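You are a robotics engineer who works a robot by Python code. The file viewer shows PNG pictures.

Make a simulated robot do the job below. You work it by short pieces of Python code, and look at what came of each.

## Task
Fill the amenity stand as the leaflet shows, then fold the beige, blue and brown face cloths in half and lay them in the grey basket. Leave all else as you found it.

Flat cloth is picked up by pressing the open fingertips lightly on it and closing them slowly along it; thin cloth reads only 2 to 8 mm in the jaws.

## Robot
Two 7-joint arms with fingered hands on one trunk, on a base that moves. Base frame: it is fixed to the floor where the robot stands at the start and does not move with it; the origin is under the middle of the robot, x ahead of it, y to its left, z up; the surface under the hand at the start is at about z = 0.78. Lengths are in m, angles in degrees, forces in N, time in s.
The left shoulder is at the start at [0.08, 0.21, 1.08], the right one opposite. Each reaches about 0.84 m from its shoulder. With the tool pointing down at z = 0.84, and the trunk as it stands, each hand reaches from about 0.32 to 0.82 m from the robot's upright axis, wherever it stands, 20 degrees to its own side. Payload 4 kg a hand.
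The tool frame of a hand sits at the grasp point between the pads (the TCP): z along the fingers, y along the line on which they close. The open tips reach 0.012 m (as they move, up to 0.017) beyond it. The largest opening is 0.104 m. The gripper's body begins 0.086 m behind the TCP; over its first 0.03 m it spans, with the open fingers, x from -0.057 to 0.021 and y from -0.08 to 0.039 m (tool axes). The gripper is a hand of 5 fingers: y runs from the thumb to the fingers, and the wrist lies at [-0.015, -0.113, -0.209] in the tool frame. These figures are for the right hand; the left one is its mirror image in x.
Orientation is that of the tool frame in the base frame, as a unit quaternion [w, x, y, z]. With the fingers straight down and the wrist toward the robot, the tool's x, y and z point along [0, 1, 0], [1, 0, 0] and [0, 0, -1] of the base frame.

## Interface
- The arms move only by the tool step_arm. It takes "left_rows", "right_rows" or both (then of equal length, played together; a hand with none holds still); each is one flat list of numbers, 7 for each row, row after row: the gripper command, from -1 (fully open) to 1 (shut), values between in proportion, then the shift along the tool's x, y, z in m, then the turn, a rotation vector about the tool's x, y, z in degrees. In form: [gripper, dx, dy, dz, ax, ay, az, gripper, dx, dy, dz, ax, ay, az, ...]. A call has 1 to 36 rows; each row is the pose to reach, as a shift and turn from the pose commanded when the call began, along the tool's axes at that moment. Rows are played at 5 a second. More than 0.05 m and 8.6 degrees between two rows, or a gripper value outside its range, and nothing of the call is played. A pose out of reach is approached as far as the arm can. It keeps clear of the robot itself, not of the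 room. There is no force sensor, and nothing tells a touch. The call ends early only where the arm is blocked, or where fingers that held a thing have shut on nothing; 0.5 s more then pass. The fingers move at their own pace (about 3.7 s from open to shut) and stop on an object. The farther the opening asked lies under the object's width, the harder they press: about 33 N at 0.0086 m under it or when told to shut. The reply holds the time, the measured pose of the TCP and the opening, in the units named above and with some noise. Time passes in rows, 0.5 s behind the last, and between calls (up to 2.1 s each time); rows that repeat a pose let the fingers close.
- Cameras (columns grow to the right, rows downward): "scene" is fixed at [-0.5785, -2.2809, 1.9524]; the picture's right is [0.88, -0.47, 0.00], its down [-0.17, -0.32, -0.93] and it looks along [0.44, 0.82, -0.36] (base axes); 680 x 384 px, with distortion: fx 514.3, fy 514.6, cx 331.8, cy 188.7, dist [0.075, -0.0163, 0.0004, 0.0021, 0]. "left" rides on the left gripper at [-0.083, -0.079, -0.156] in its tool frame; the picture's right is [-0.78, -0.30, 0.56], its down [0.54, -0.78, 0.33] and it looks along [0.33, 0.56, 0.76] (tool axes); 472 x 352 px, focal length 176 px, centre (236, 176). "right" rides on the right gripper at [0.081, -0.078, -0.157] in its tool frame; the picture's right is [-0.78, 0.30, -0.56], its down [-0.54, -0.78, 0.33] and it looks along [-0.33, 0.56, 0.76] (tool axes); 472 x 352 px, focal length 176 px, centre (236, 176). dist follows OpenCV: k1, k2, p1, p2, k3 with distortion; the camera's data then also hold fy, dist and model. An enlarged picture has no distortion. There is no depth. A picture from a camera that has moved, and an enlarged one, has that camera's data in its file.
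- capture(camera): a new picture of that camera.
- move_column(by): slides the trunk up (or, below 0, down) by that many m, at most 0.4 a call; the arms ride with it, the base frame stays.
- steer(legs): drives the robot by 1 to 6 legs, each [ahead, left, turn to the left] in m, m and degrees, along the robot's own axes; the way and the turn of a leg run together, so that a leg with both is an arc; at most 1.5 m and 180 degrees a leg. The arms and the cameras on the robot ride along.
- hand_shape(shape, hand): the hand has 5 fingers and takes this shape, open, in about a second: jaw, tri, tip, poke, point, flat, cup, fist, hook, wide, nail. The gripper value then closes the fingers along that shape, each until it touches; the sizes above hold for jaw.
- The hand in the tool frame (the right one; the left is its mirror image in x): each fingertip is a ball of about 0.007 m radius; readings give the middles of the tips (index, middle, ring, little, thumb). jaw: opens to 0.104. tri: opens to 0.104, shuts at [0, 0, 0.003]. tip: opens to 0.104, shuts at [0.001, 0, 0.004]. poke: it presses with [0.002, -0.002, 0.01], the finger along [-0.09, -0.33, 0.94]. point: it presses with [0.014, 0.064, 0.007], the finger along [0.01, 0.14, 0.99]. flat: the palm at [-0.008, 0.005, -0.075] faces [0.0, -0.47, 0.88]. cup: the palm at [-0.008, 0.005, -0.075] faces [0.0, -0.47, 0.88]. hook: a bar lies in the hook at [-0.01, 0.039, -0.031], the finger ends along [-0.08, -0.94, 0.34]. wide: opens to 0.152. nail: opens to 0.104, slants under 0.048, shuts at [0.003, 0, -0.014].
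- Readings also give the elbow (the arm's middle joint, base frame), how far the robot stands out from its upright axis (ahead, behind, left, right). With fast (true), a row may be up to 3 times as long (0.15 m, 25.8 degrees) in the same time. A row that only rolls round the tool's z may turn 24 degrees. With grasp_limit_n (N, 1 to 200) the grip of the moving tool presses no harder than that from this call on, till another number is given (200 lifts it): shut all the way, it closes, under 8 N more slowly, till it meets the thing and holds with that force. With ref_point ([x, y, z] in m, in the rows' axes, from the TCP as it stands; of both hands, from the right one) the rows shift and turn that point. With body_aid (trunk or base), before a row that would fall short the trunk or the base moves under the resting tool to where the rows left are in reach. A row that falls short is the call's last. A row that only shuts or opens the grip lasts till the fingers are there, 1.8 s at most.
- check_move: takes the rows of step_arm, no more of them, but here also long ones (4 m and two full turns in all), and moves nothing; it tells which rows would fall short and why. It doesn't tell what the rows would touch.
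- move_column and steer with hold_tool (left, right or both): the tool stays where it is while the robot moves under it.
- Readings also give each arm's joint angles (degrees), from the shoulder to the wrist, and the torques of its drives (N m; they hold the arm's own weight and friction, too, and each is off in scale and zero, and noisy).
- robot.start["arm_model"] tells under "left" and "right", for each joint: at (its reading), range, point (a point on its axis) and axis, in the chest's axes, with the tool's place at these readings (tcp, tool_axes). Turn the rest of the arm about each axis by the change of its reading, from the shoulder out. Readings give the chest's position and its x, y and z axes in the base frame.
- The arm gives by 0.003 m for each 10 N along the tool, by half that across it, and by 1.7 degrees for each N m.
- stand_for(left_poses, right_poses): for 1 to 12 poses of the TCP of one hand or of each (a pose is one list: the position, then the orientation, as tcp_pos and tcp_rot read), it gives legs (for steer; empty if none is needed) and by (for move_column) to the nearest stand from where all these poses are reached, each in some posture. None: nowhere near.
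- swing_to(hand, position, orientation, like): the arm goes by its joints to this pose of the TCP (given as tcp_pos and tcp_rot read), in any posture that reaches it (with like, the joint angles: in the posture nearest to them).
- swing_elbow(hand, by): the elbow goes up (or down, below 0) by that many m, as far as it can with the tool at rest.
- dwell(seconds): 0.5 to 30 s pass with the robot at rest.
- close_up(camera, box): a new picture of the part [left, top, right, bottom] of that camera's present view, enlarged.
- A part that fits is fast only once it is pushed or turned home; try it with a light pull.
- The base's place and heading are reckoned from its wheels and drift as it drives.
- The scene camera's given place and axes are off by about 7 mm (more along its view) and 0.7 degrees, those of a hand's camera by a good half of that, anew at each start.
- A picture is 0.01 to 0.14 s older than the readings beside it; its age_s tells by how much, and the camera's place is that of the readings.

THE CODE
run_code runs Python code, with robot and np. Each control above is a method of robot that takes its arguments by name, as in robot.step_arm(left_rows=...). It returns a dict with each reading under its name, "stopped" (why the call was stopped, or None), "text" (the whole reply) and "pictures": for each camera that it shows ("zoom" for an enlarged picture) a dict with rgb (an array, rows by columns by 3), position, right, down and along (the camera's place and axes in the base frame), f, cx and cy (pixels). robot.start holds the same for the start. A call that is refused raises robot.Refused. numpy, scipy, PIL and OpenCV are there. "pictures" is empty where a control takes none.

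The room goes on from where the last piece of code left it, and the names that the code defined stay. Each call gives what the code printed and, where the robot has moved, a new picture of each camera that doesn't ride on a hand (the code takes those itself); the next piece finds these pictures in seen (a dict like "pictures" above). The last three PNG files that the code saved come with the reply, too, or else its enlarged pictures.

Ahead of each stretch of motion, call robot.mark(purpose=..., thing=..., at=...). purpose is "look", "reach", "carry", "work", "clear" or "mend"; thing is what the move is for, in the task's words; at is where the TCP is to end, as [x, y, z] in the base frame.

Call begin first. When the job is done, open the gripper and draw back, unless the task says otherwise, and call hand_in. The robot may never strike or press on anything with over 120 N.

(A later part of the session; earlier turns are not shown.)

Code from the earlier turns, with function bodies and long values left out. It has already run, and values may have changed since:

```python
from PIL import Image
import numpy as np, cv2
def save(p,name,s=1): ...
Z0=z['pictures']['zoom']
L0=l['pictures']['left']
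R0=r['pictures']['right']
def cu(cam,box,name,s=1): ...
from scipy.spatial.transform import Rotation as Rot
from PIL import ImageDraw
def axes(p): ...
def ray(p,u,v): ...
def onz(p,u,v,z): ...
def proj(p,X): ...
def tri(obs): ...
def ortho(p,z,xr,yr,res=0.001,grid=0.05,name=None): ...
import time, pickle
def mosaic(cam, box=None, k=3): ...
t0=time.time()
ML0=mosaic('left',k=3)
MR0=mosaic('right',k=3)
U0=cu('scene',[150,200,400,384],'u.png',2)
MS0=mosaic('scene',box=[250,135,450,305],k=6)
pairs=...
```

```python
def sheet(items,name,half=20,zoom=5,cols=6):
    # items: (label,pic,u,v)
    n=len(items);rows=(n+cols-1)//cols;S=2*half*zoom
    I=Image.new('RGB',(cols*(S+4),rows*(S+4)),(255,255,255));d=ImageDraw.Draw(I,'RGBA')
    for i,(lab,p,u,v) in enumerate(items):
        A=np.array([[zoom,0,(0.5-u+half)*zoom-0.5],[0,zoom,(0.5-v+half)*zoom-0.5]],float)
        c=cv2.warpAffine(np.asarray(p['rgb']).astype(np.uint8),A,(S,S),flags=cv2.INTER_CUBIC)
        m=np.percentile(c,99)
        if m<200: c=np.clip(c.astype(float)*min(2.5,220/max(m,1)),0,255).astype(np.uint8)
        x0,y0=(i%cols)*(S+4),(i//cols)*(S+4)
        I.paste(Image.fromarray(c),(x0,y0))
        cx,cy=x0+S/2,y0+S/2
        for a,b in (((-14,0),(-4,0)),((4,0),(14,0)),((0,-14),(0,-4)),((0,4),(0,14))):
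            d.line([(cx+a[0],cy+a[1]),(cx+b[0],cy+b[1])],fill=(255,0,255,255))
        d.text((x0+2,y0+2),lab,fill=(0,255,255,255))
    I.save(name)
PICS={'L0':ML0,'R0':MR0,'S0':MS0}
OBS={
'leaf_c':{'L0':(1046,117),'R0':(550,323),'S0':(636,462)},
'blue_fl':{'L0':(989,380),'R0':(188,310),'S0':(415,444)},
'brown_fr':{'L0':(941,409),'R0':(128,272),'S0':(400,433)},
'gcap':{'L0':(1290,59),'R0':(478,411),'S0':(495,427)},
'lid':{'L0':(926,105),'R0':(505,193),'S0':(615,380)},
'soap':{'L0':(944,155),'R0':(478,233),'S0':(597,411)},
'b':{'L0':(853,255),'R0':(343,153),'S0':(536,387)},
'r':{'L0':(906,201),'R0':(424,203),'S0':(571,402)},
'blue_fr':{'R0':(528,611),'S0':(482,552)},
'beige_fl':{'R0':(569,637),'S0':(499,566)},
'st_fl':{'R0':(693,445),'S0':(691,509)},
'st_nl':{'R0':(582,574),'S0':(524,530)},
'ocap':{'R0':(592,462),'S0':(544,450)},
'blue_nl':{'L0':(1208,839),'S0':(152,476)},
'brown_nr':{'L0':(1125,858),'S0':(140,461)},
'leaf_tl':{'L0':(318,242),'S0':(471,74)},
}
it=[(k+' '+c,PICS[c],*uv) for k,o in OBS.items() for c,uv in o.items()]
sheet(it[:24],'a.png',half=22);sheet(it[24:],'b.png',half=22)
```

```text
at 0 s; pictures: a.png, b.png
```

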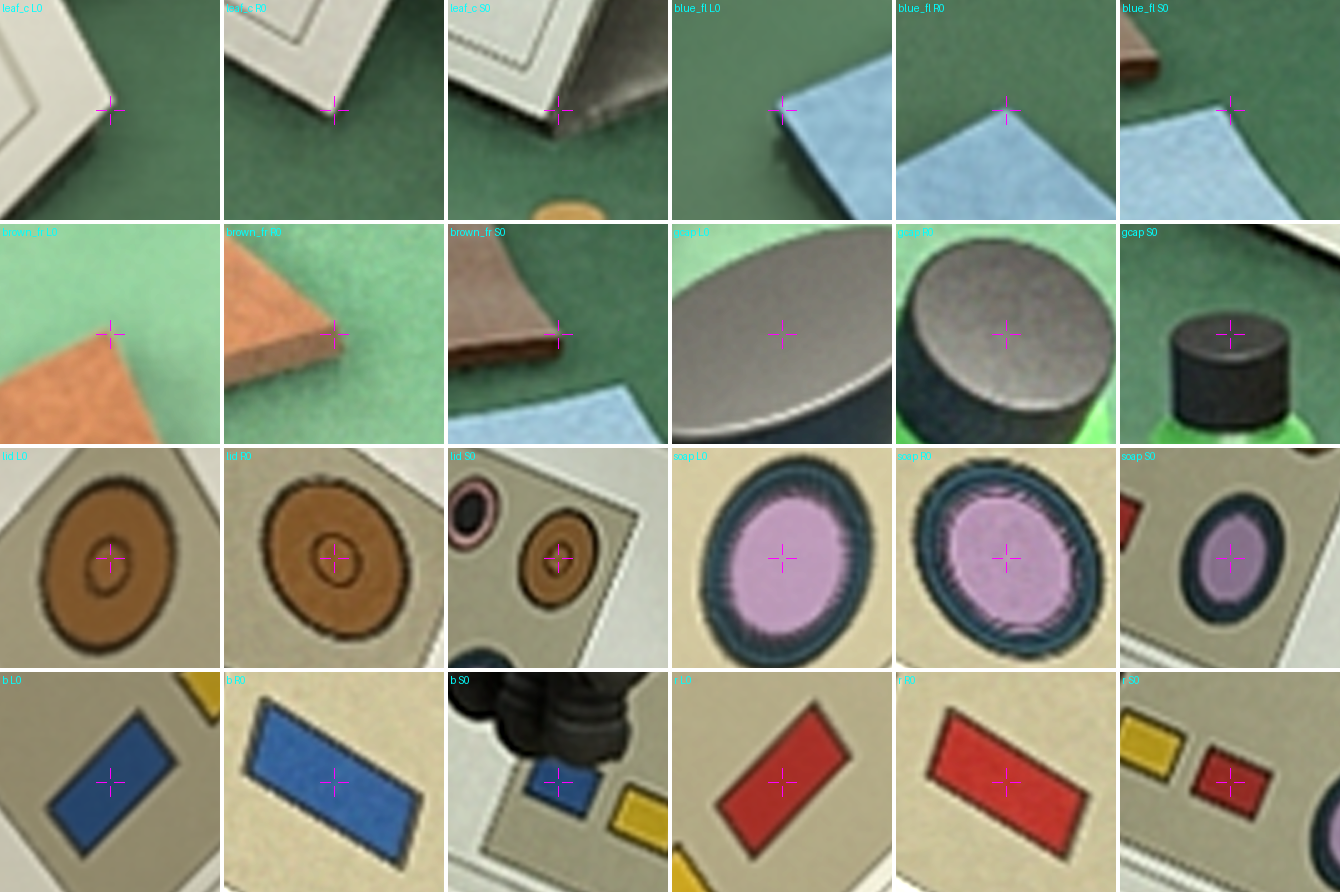

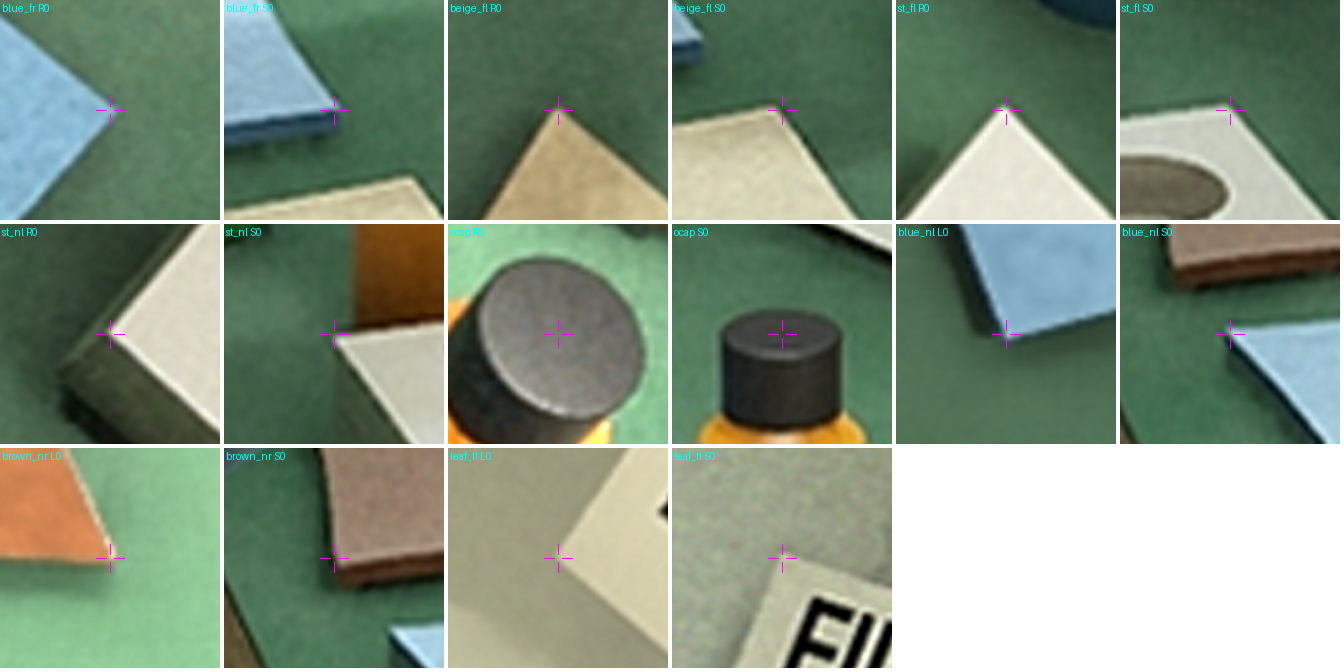

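```python
OBS={
'leaf_c':{'L0':(1047.3,115.5),'R0':(549.5,324.3),'S0':(634.5,463.5)},
'blue_fl':{'L0':(987.7,378.7),'R0':(188,309.7),'S0':(414,443)},
'brown_fr':{'L0':(941,407.5),'R0':(128,270.5),'S0':(400,432.5)},
'gcap':{'L0':(1290,58.5),'R0':(479,409),'S0':(495,427.5)},
'lid':{'L0':(925.6,106.6),'R0':(505.3,193.2),'S0':(615,380)},
'soap':{'L0':(945,156.4),'R0':(478.8,233.2),'S0':(597.3,411)},
'b':{'L0':(853.3,255.3),'R0':(342.8,153.3)},
'r':{'L0':(906.2,200.7),'R0':(424.2,203.3),'S0':(571.3,402.2)},
'blue_fr':{'R0':(529,611.3),'S0':(482.7,552.3)},
'beige_fl':{'R0':(568.5,636),'S0':(498,565)},
'st_fl':{'R0':(693,444),'S0':(691,508)},
'st_nl':{'R0':(582,574),'S0':(524,530.7)},
'ocap':{'R0':(592.7,462.7),'S0':(543.7,449.8)},
'blue_nl':{'L0':(1207.7,840),'S0':(151.5,475.7)},
'brown_nr':{'L0':(1125.7,859),'S0':(140.3,462)},
'leaf_tl':{'L0':(317.7,242),'S0':(471,73.3)},
}
def Rq(q): return Rot.from_quat([q[1],q[2],q[3],q[0]]).as_matrix()
def qR(R):
    x,y,z,w=Rot.from_matrix(R).as_quat(); return [float(w),float(x),float(y),float(z)]
st0=robot.start
def tips_world(st,h): return np.array(st[h+'_tcp_pos'])+np.array(st[h+'_fingertips'])@Rq(st[h+'_tcp_rot']).T
def overlay(p,curves,name,box=None,zoom=1,pts=(),gain=1):
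    im=np.asarray(p['rgb']).astype(np.uint8)
    if box is None: box=[0,0,im.shape[1],im.shape[0]]
    A=np.array([[zoom,0,(0.5-box[0])*zoom-0.5],[0,zoom,(0.5-box[1])*zoom-0.5]],float)
    c=cv2.warpAffine(im,A,(int((box[2]-box[0])*zoom),int((box[3]-box[1])*zoom)),flags=cv2.INTER_CUBIC)
    if gain!=1: c=np.clip(255*(c/255.)**(1/gain),0,255).astype(np.uint8)
    c=np.ascontiguousarray(c)
    for cv in curves:
        uv=(proj(p,np.asarray(cv))-np.array(box[:2]))*zoom-0.5
        cv2.polylines(c,[np.clip(uv*16,-1e6,1e6).astype(np.int32)],False,(255,0,255),1,cv2.LINE_AA,4)
    for X in pts:
        uv=(proj(p,X)-np.array(box[:2]))*zoom-0.5
        cv2.drawMarker(c,(int(round(uv[0])),int(round(uv[1]))),(0,255,255),cv2.MARKER_CROSS,9,1)
    if name: Image.fromarray(c).save(name)
    return c
def ball(p,X,r):
    d=X-np.array(p['position']);d/=np.linalg.norm(d);a=np.cross(d,[0,0,1.]);a/=np.linalg.norm(a);b=np.cross(d,a)
    t=np.linspace(0,2*np.pi,40)[:,None];return X+r*(np.cos(t)*a+np.sin(t)*b)
TR=tips_world(st0,'right');TL=tips_world(st0,'left')
a=overlay(MR0,[ball(MR0,X,0.007) for X in TR],None,[580,440,860,860],2.2,gain=1.8)
b=overlay(ML0,[ball(ML0,X,0.007) for X in TL],None,[580,440,860,860],2.2,gain=1.8)
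Image.fromarray(np.hstack([a,b])).save('a.png')
overlay(MS0,[ball(MS0,X,0.007) for X in list(TR)+list(TL)],'b.png',[120,150,600,420],2.8,gain=1.6)
print(proj(MR0,TR),proj(ML0,TL),proj(MS0,TR),proj(MS0,TL))
```

```text
[[729.78681057 499.5515679 ]
 [759.32791883 519.05096404]
 [793.03030961 537.9561529 ]
 [848.65352989 546.33759837]
 [640.75103414 800.20768612]] [[681.56813182 497.3563706 ]
 [653.46757635 519.03404734]
 [617.30139145 533.65979274]
 [562.46255218 545.2663198 ]
 [769.35181585 795.215836  ]] [[520.91117362 345.17225016]
 [531.85578346 352.08609162]
 [540.53540053 354.38211485]
 [547.42559458 340.06886315]
 [401.96502914 369.85980299]] [[274.35258892 231.11628218]
 [267.86288967 227.33814006]
 [261.86189708 217.44700846]
 [251.8780956  195.88406178]
 [160.74304601 247.69378368]]
at 0 s; pictures: a.png, b.png
```

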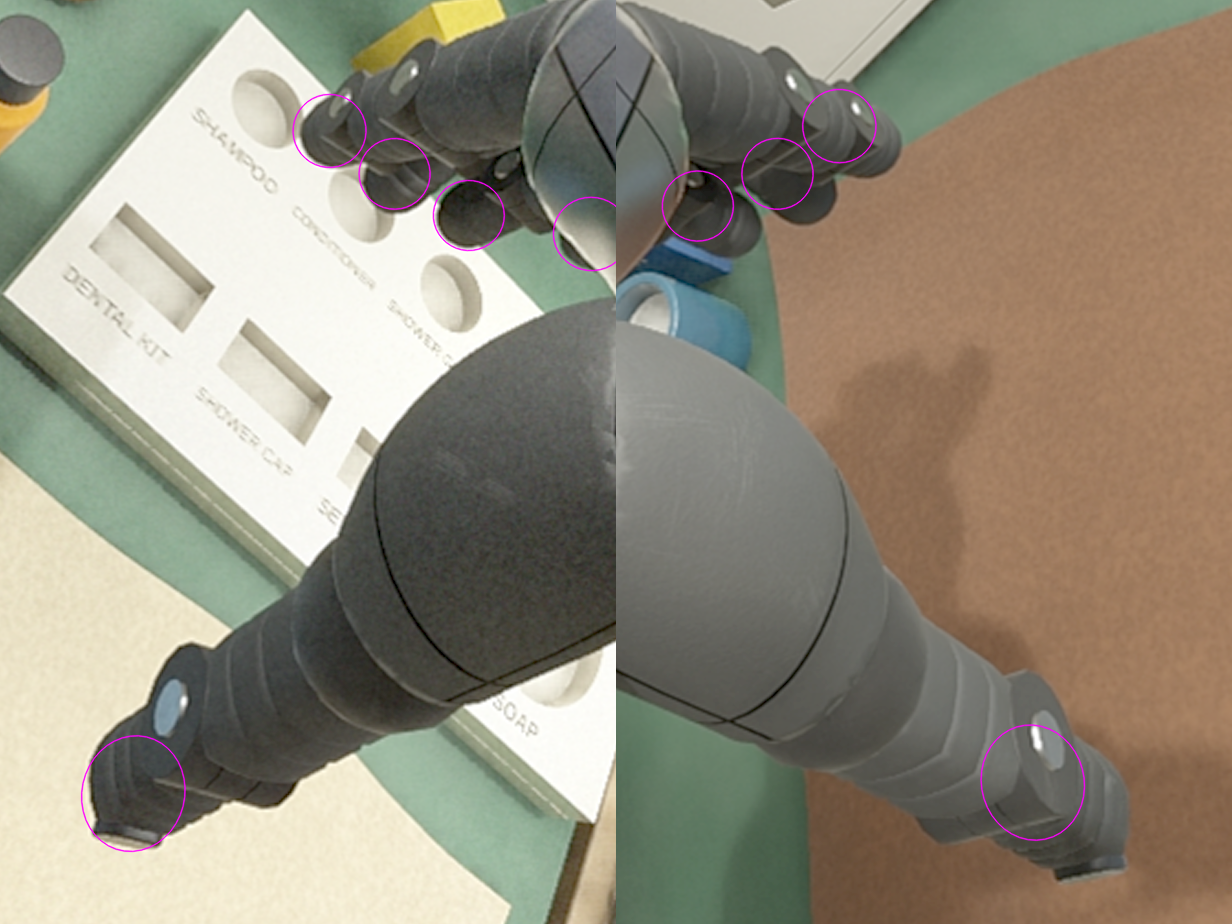

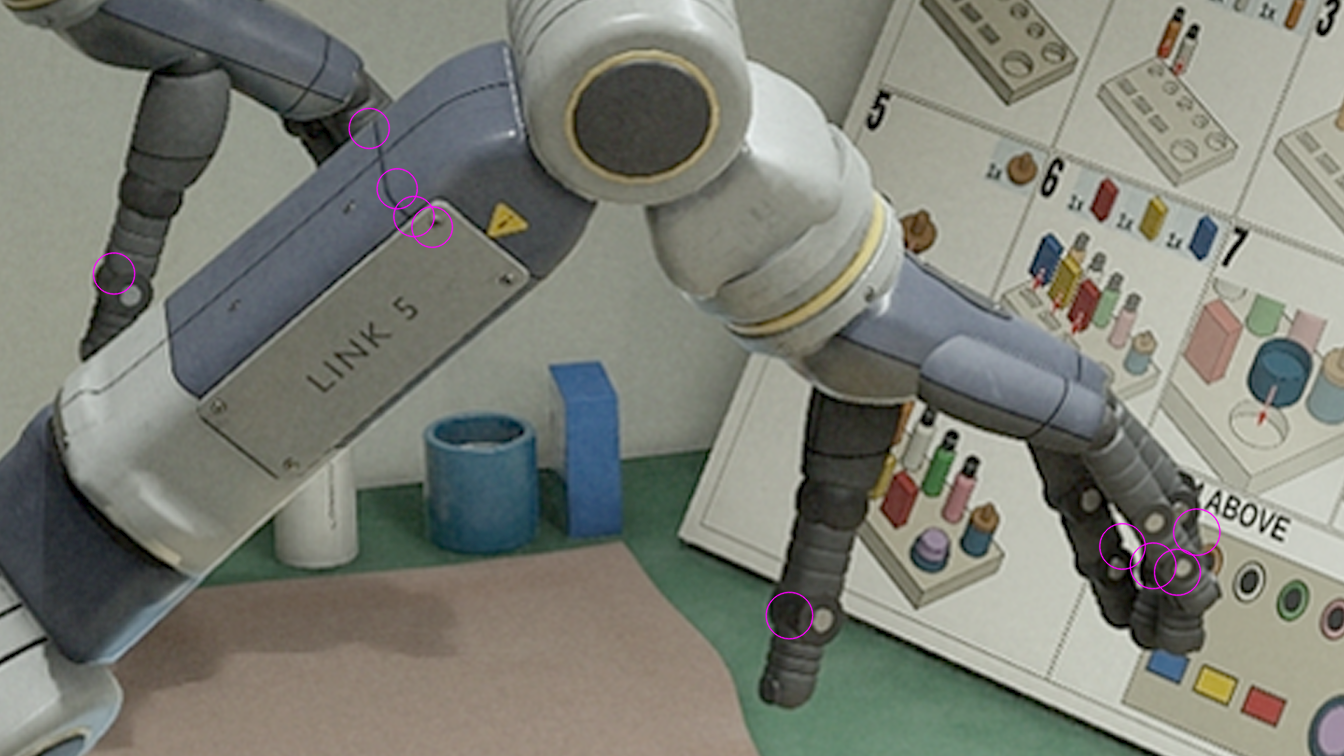

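```python
from scipy.optimize import least_squares
CAL={'left':np.zeros(6),'right':np.zeros(6),'scene':np.zeros(6)}
def corr(p,c=None,cam=None):
    if c is None: c=CAL[cam or p['cam']]
    M=axes(p); M2=Rot.from_rotvec(c[3:]).as_matrix().T@M
    q=dict(p); q['position']=np.array(p['position'])+M.T@c[:3]; q['right'],q['down'],q['along']=M2; return q
KNOWN=[('R0',TR[0],(730.7,499.5),1.5),('R0',TR[1],(759.5,521),1.5),('R0',TR[2],(793.5,538),1.5),('R0',TR[4],(641.5,799),3),
('L0',TL[0],(696.4,506.8),1.5),('L0',TL[1],(665.5,529),1.5),('L0',TL[2],(630.5,542.3),1.5),('L0',TL[4],(793.6,816),3),
('S0',TR[4],(400.7,393.6),1.5),('S0',TL[4],(157,272.5),2.5)]
def ba(PICS,OBS,KNOWN,verbose=True):
    names=list(OBS); cams=['left','right','scene']
    X0=np.array([tri([(corr(PICS[c]),*uv) for c,uv in OBS[n].items()])[0] for n in names])
    x0=np.concatenate([CAL[c] for c in cams]+[X0.ravel()])
    def res(x):
        C={c:x[6*i:6*i+6] for i,c in enumerate(cams)}; X=x[18:].reshape(-1,3)
        P={k:corr(p,C[p['cam']]) for k,p in PICS.items()}
        r=[]
        for n,Xn in zip(names,X):
            for c,uv in OBS[n].items(): r+=list((proj(P[c],Xn)-uv)/0.8)
        for c,Xk,uv,s in KNOWN: r+=list((proj(P[c],Xk)-uv)/s)
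        for c in cams:
            s=1 if c=='scene' else 0.6
            r+=list(C[c][:3]/(0.006*s))+list(C[c][3:]/np.radians(0.5*s))
        return np.array(r)
    s=least_squares(res,x0,x_scale=0.001)
    cov=np.linalg.inv(s.jac.T@s.jac); sd=np.sqrt(np.diag(cov))
    for i,c in enumerate(cams):
        CAL[c]=s.x[6*i:6*i+6]
        if verbose: print(c,(CAL[c][:3]*1000).round(1),np.degrees(CAL[c][3:]).round(2),'sd',(sd[6*i:6*i+3]*1000).round(1),np.degrees(sd[6*i+3:6*i+6]).round(2))
    X=dict(zip(names,s.x[18:].reshape(-1,3)))
    if verbose:
        print('rms',np.sqrt(np.mean(s.fun**2)),'max',np.abs(s.fun).max())
        for i,n in enumerate(names): print(n,X[n].round(4),(sd[18+3*i:21+3*i]*1000).round(1))
    return X
PTS=ba(PICS,OBS,KNOWN)
```

```text
left [-6.8 -2.4  1.6] [0.46 0.27 0.23] sd [0.7 0.8 1.1] [0.19 0.16 0.12]
right [ 0.8  0.3 -3. ] [ 0.21 -0.35 -0.18] sd [0.8 0.9 1. ] [0.2  0.18 0.1 ]
scene [-3.4 -1.  -2.3] [0.37 0.13 0.63] sd [4.8 4.9 5.3] [0.1  0.1  0.21]
rms 0.5163917742379294 max 1.9017752474247838
leaf_c [0.8047 0.0137 0.7826] [1.3 0.8 1.4]
blue_fl [0.6454 0.1585 0.7841] [0.9 0.7 1.2]
brown_fr [0.6472 0.1895 0.7831] [0.9 0.7 1.2]
gcap [0.6509 0.0036 0.8558] [0.8 0.6 1.1]
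lid [0.8247 0.0822 0.8402] [1.3 0.7 1.3]
soap [0.8068 0.0851 0.8108] [1.3 0.7 1.3]
b [0.7888 0.1717 0.8091] [1.4 0.8 1.5]
r [0.7988 0.1214 0.8088] [1.3 0.7 1.3]
blue_fr [ 0.5892 -0.0858  0.782 ] [0.9 0.7 1.2]
beige_fl [ 0.5874 -0.1165  0.7825] [0.9 0.7 1.2]
st_fl [ 0.7759 -0.1334  0.8016] [1.2 0.9 1.4]
st_nl [ 0.6221 -0.1012  0.8014] [0.9 0.7 1.2]
ocap [ 0.6634 -0.064   0.8565] [0.9 0.6 1.2]
blue_nl [0.399  0.2183 0.7811] [0.8 0.8 1.6]
brown_nr [0.4013 0.2494 0.7828] [0.8 0.8 1.7]
leaf_tl [0.8717 0.4579 1.0432] [2.9 2.1 1.4]
at 0 s; pictures: none, as the robot has not moved
```

```python
cR,cL,cS=corr(MR0),corr(ML0),corr(MS0)
TH=np.radians(-11.8); RT=Rot.from_euler('z',TH).as_matrix()   # table axes: u away from the edge, v to the left
def T(u,v,z=0.778): return RT@np.array([u,v,0])+np.array([0,0,z])
def toT(X): return np.asarray(X)@RT
def orthoT(p,z,ur,vr,res=0.001,grid=0.05,name=None,gain=1):
    us=ur[1]-res*(np.arange(int(round((ur[1]-ur[0])/res)))+0.5); vs=vr[1]-res*(np.arange(int(round((vr[1]-vr[0])/res)))+0.5)
    U,V=np.meshgrid(us,vs,indexing='ij')
    P=np.stack([U,V,np.full_like(U,z)],-1)@RT.T
    uv=proj(p,P); front=((P-np.array(p['position']))@axes(p)[2])>0; uv[~front]=-10
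    im=cv2.remap(np.asarray(p['rgb']).astype(np.uint8),(uv[...,0]-0.5).astype(np.float32),(uv[...,1]-0.5).astype(np.float32),cv2.INTER_CUBIC)
    if gain!=1: im=np.clip(255*(im/255.)**(1/gain),0,255).astype(np.uint8)
    I=Image.fromarray(im); d=ImageDraw.Draw(I,'RGBA')
    if grid:
        for x in np.arange(np.ceil(ur[0]/grid)*grid,ur[1],grid):
            r=(ur[1]-x)/res; d.line([(0,r),(I.width,r)],fill=(0,255,255,80)); d.text((2,r),'%.2f'%x,fill=(255,0,0,255))
        for y in np.arange(np.ceil(vr[0]/grid)*grid,vr[1],grid):
            c=(vr[1]-y)/res; d.line([(c,0),(c,I.height)],fill=(0,255,255,80)); d.text((c+2,2),'%.2f'%y,fill=(255,0,0,255))
    if name: I.save(name)
    return I
orthoT(cR,0.8015,(0.60,0.82),(-0.29,0.05),res=0.00025,grid=0.02,name='a.png')
orthoT(cS,0.8015,(0.60,0.82),(-0.29,0.05),res=0.00025,grid=0.02,name='b.png')
MSall=mosaic('scene',k=2); save(MSall,'c.png')
```

```text
at 0 s; pictures: a.png, b.png, c.png
```

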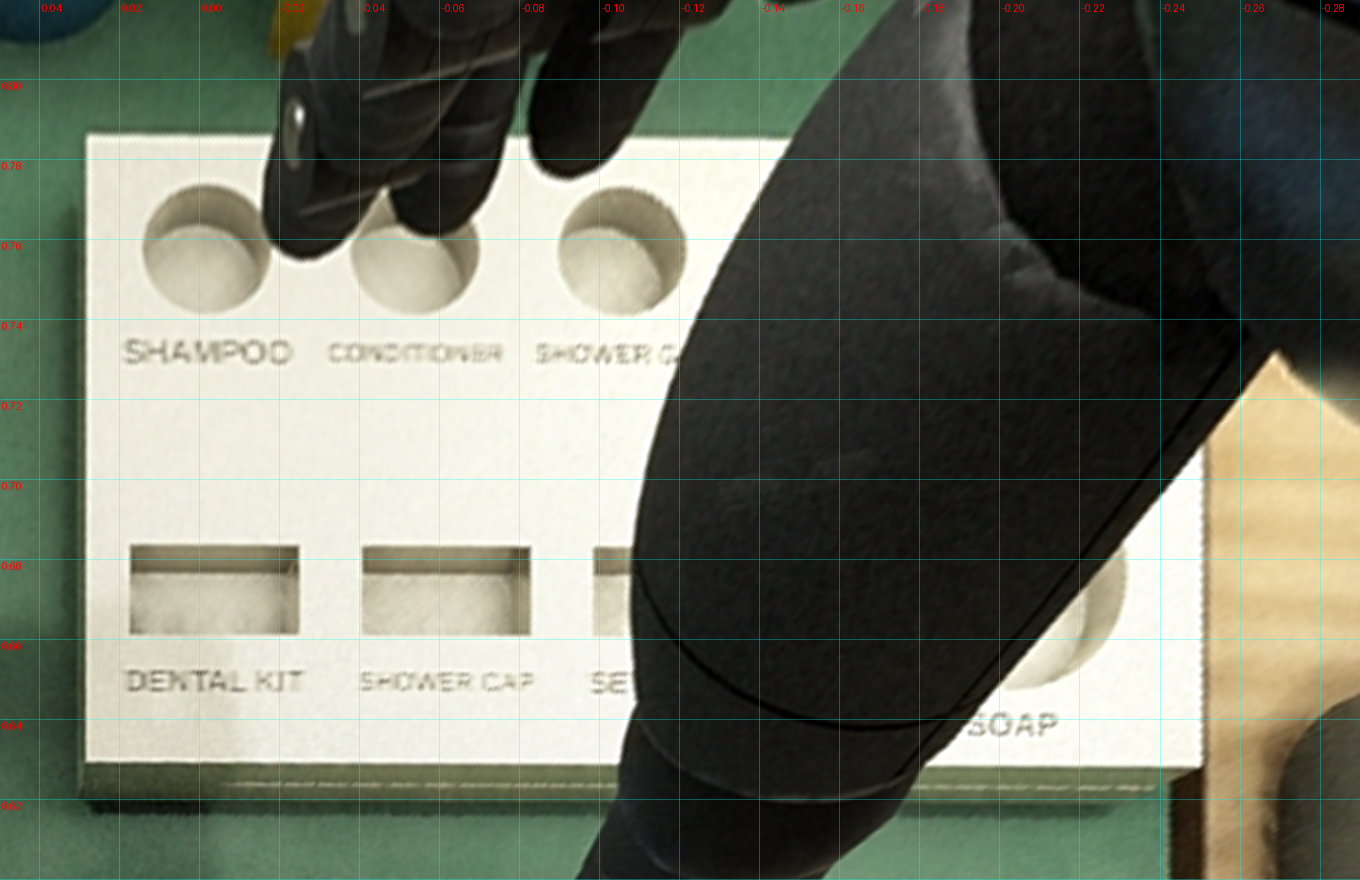

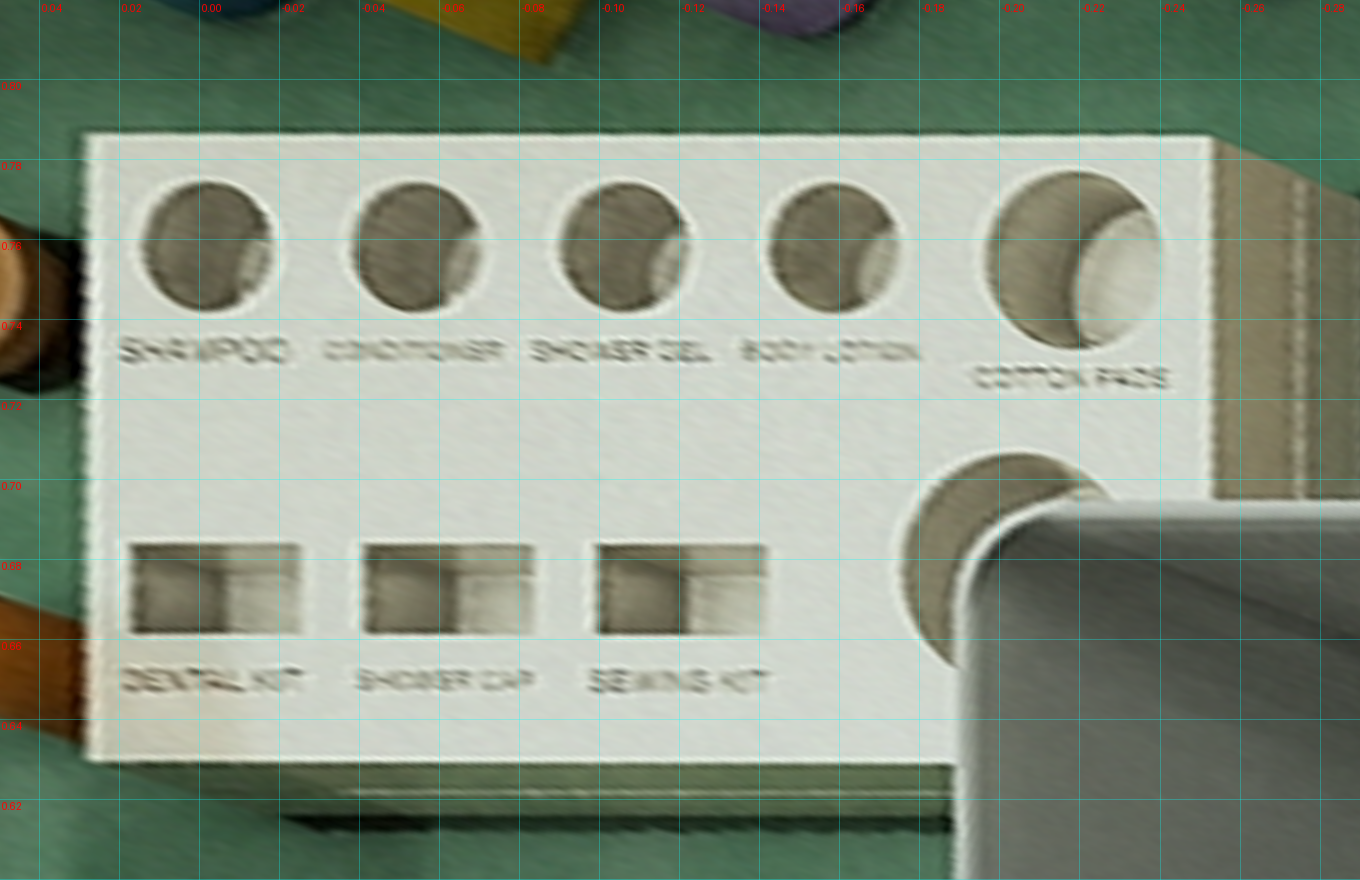

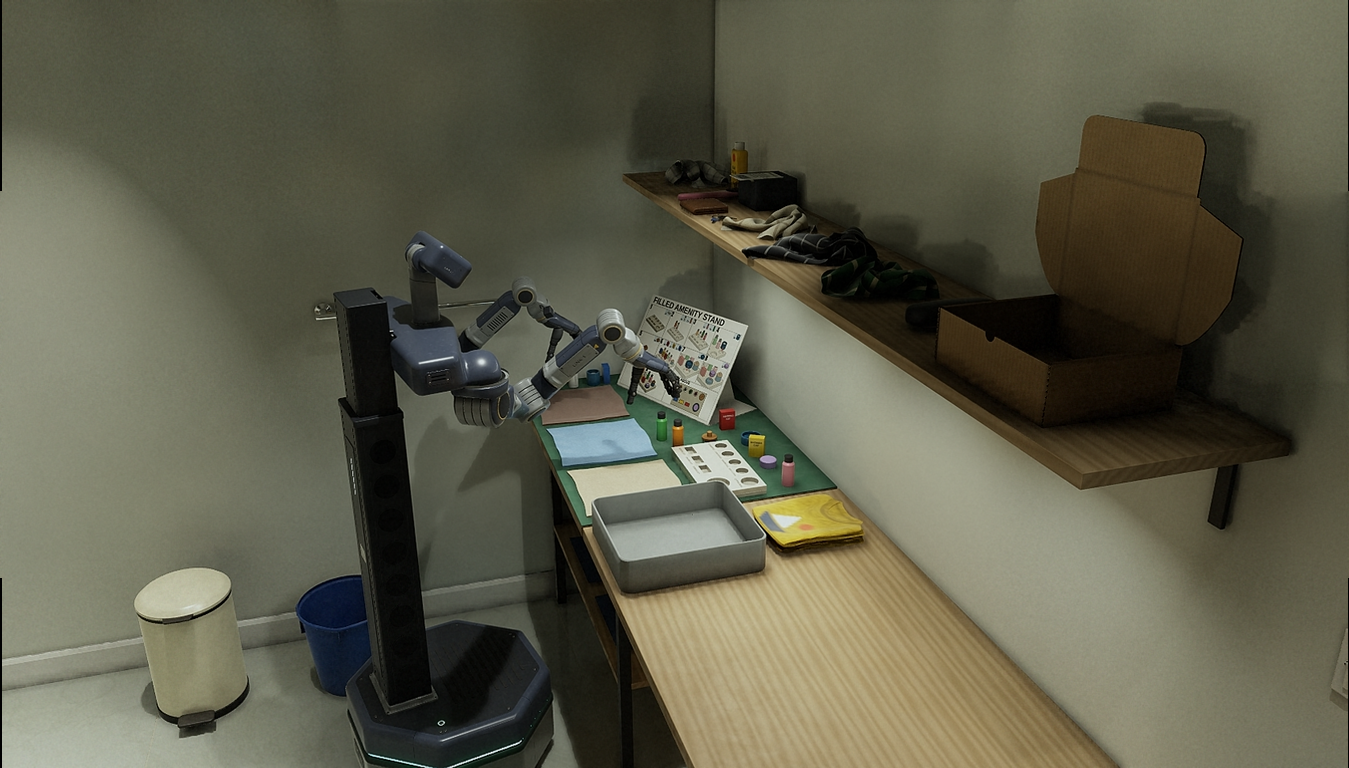

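```python
cA=corr(MSall); U0['cam']='scene'; cU=corr(U0)
def onu(p,a,b,u):
    o,d=ray(p,a,b);o=toT(o);d=toT(d);return o+d*(u-o[0])/d[0]
def onv(p,a,b,v):
    o,d=ray(p,a,b);o=toT(o);d=toT(d);return o+d*(v-o[1])/d[1]
np.set_printoptions(precision=4,suppress=True,linewidth=160)
print('mat corners',toT(onz(cS,1020,651,0.778)),toT(onz(cS,258,765,0.778)),toT(onz(cL,577,934,0.778)),toT(onz(cL,1400,899,0.778)))
print('left wall floor',toT(onz(cA,2,690,0)),toT(onz(cA,545,598,0)))
print('far leg foot',toT(onz(cU,700/2,424/2,0)),toT(onz(cU,722/2,424/2,0)))
print('bucket',toT(onz(cA,340,694,0)),'bin',toT(onz(cA,200,722,0)))
for z in (0.25,0.28,0.30,0.33):
    print(z,[onz(cU,a/2,b/2,z)[:2].round(3) for a,b in [(492,461),(627,482),(686,562),(610,668),(455,722),(300,700),(260,600)]])
for u in (0.34,0.36):print('low shelf',onu(cU,830/2,605/2,u),onu(cU,697/2,265/2,u),'mid leg',onu(cU,835/2,700/2,u))
uw=toT(onz(cS,1020,651,0.778))[0]
print('wall shelf back corner',onu(cA,1292,455,uw),onu(cA,1290,438,uw))
zz=onu(cA,1292,455,uw)[2]
print('front corner',toT(onz(cA,1081,489,zz)),toT(onz(cA,623,181,zz)))
orthoT(cS,0.778,(0.3,0.98),(-0.65,0.72),res=0.001,name='a.png')
orthoT(cS,0.855,(0.3,0.98),(-0.65,0.72),res=0.001,name='b.png')
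```

```text
mat corners [ 0.9655 -0.2755  0.778 ] [ 0.3209 -0.2714  0.778 ] [0.3243 0.6636 0.778 ] [0.3227 0.25   0.778 ]
left wall floor [-1.2624  0.6584  0.    ] [0.3727 0.6567 0.    ]
far leg foot [0.4036 0.6175 0.    ] [0.4373 0.6069 0.    ]
bucket [-0.2993  0.3369  0.    ] bin [-0.6813  0.3272 -0.    ]
0.25 [array([0.097, 0.219]), array([0.24 , 0.083]), array([ 0.241, -0.116]), array([ 0.084, -0.259]), array([-0.104, -0.26 ]), array([-0.25 , -0.136]), array([-0.249,  0.072])]
0.28 [array([0.085, 0.175]), array([0.225, 0.042]), array([ 0.227, -0.154]), array([ 0.073, -0.295]), array([-0.112, -0.296]), array([-0.256, -0.174]), array([-0.254,  0.03 ])]
0.3 [array([0.077, 0.146]), array([0.216, 0.014]), array([ 0.217, -0.179]), array([ 0.065, -0.318]), array([-0.118, -0.319]), array([-0.26 , -0.199]), array([-0.258,  0.003])]
0.33 [array([0.065, 0.102]), array([ 0.201, -0.028]), array([ 0.203, -0.218]), array([ 0.053, -0.354]), array([-0.126, -0.355]), array([-0.265, -0.237]), array([-0.264, -0.039])]
low shelf [ 0.34   -0.5036  0.4895] [0.34   0.2023 0.5208] mid leg [ 0.34   -0.5138  0.3741]
low shelf [ 0.36   -0.4203  0.4235] [0.36   0.3175 0.4561] mid leg [ 0.36   -0.431   0.3028]
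wall shelf back corner [ 0.9655 -1.4672  1.4022] [ 0.9655 -1.4593  1.4217]
front corner [ 0.6624 -1.4655  1.4022] [0.6649 0.6055 1.4022]
at 0 s; pictures: a.png, b.png
```

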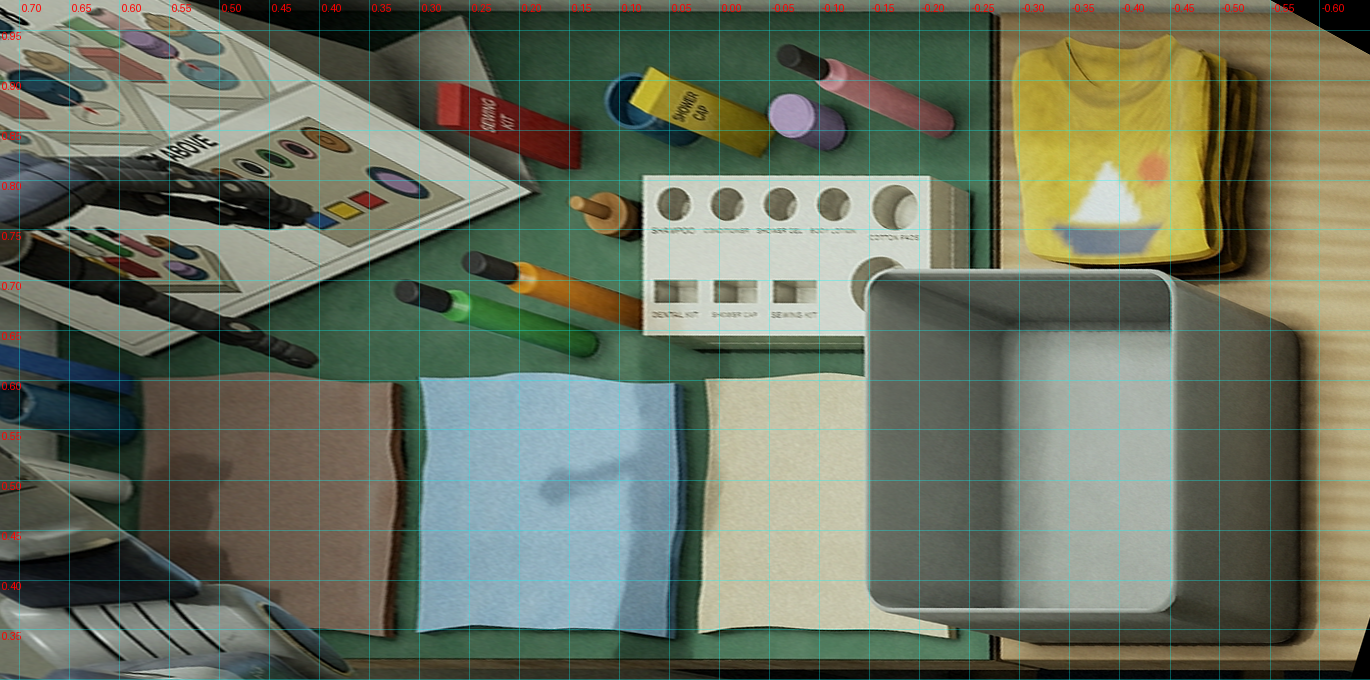

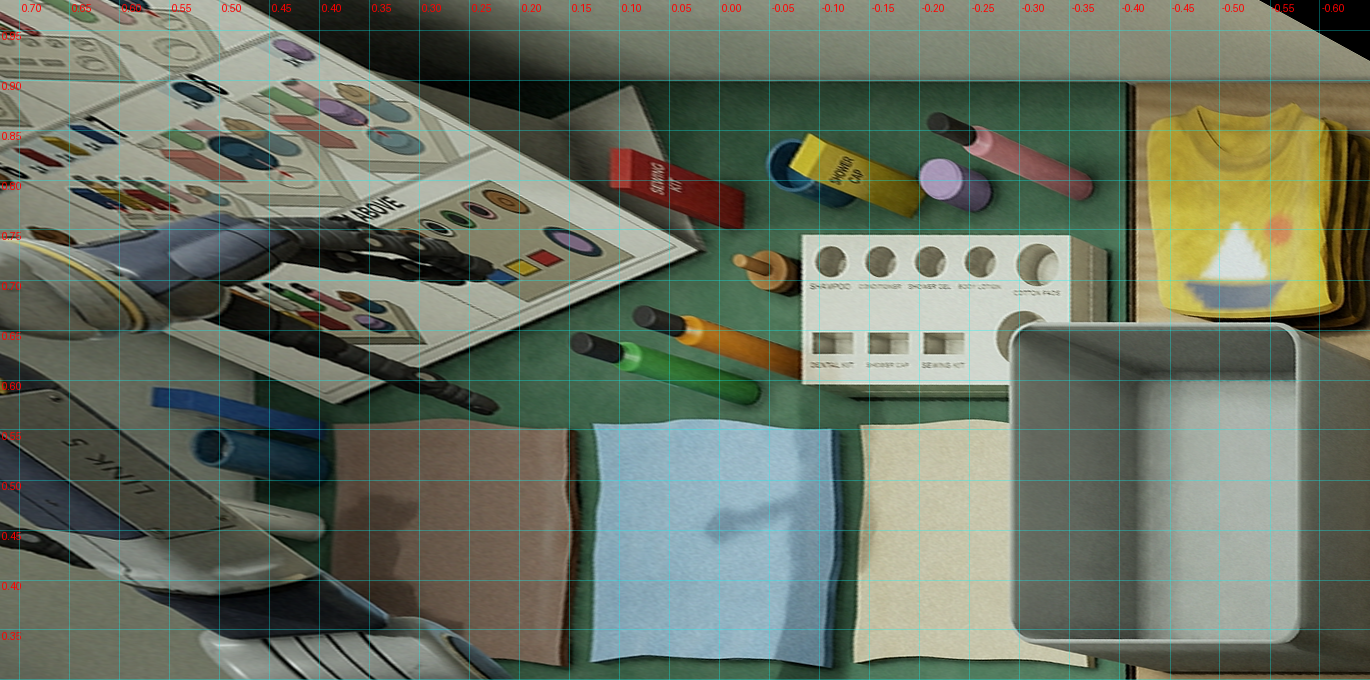

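```python
MR0b=mosaic('right',box=[130,75,285,215],k=6); cRb=corr(MR0b)
def circ(u,v,z,r,n=60):
    t=np.linspace(0,2*np.pi,n); return np.stack([u+r*np.cos(t),v+r*np.sin(t),np.full(n,z)],-1)@RT.T
def cyl(p,u,v,z0,z1,r):
    o=toT(p['position']);d=np.array([u-o[0],v-o[1]]);D=np.linalg.norm(d);a=np.arctan2(d[1],d[0])+np.pi
    out=[circ(u,v,z0,r),circ(u,v,z1,r)]
    if D>r:
        b=np.arccos(r/D)
        for s in (1,-1):
            q=np.array([u+r*np.cos(a+s*b),v+r*np.sin(a+s*b)]); out.append(np.array([T(*q,z0),T(*q,z1)]))
    return out
def boxc(u,v,z0,z1,a,w=0.038,t=0.018):
    # a: direction of the thickness (degrees from u towards v)
    a=np.radians(a);n=np.array([np.cos(a),np.sin(a)]);m=np.array([-n[1],n[0]])
    c=[np.array([u,v])+sx*t/2*n+sy*w/2*m for sx,sy in((1,1),(1,-1),(-1,-1),(-1,1),(1,1))]
    return [np.array([T(*q,z) for q in c]) for z in (z0,z1)]+[np.array([T(*q,z0),T(*q,z1)]) for q in c[:4]]
def bottle(p,u,v,z0=0.778): return cyl(p,u,v,z0,z0+0.058,0.014)+cyl(p,u,v,z0+0.063,z0+0.078,0.0105)
print(toT(PTS['gcap']),toT(PTS['ocap']))
save(MR0b,'a.png',1.3)
overlay(cS,[],'b.png',[590,395,910,665],4,gain=1.2)
overlay(cS,[],'c.png',[200,260,400,380],6,gain=1.5)
print(MR0b['rgb'].shape)
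```

```text
[0.6364 0.1367 0.8558] [0.6625 0.073  0.8565]
(839, 929, 3)
at 0 s; pictures: a.png, b.png, c.png
```

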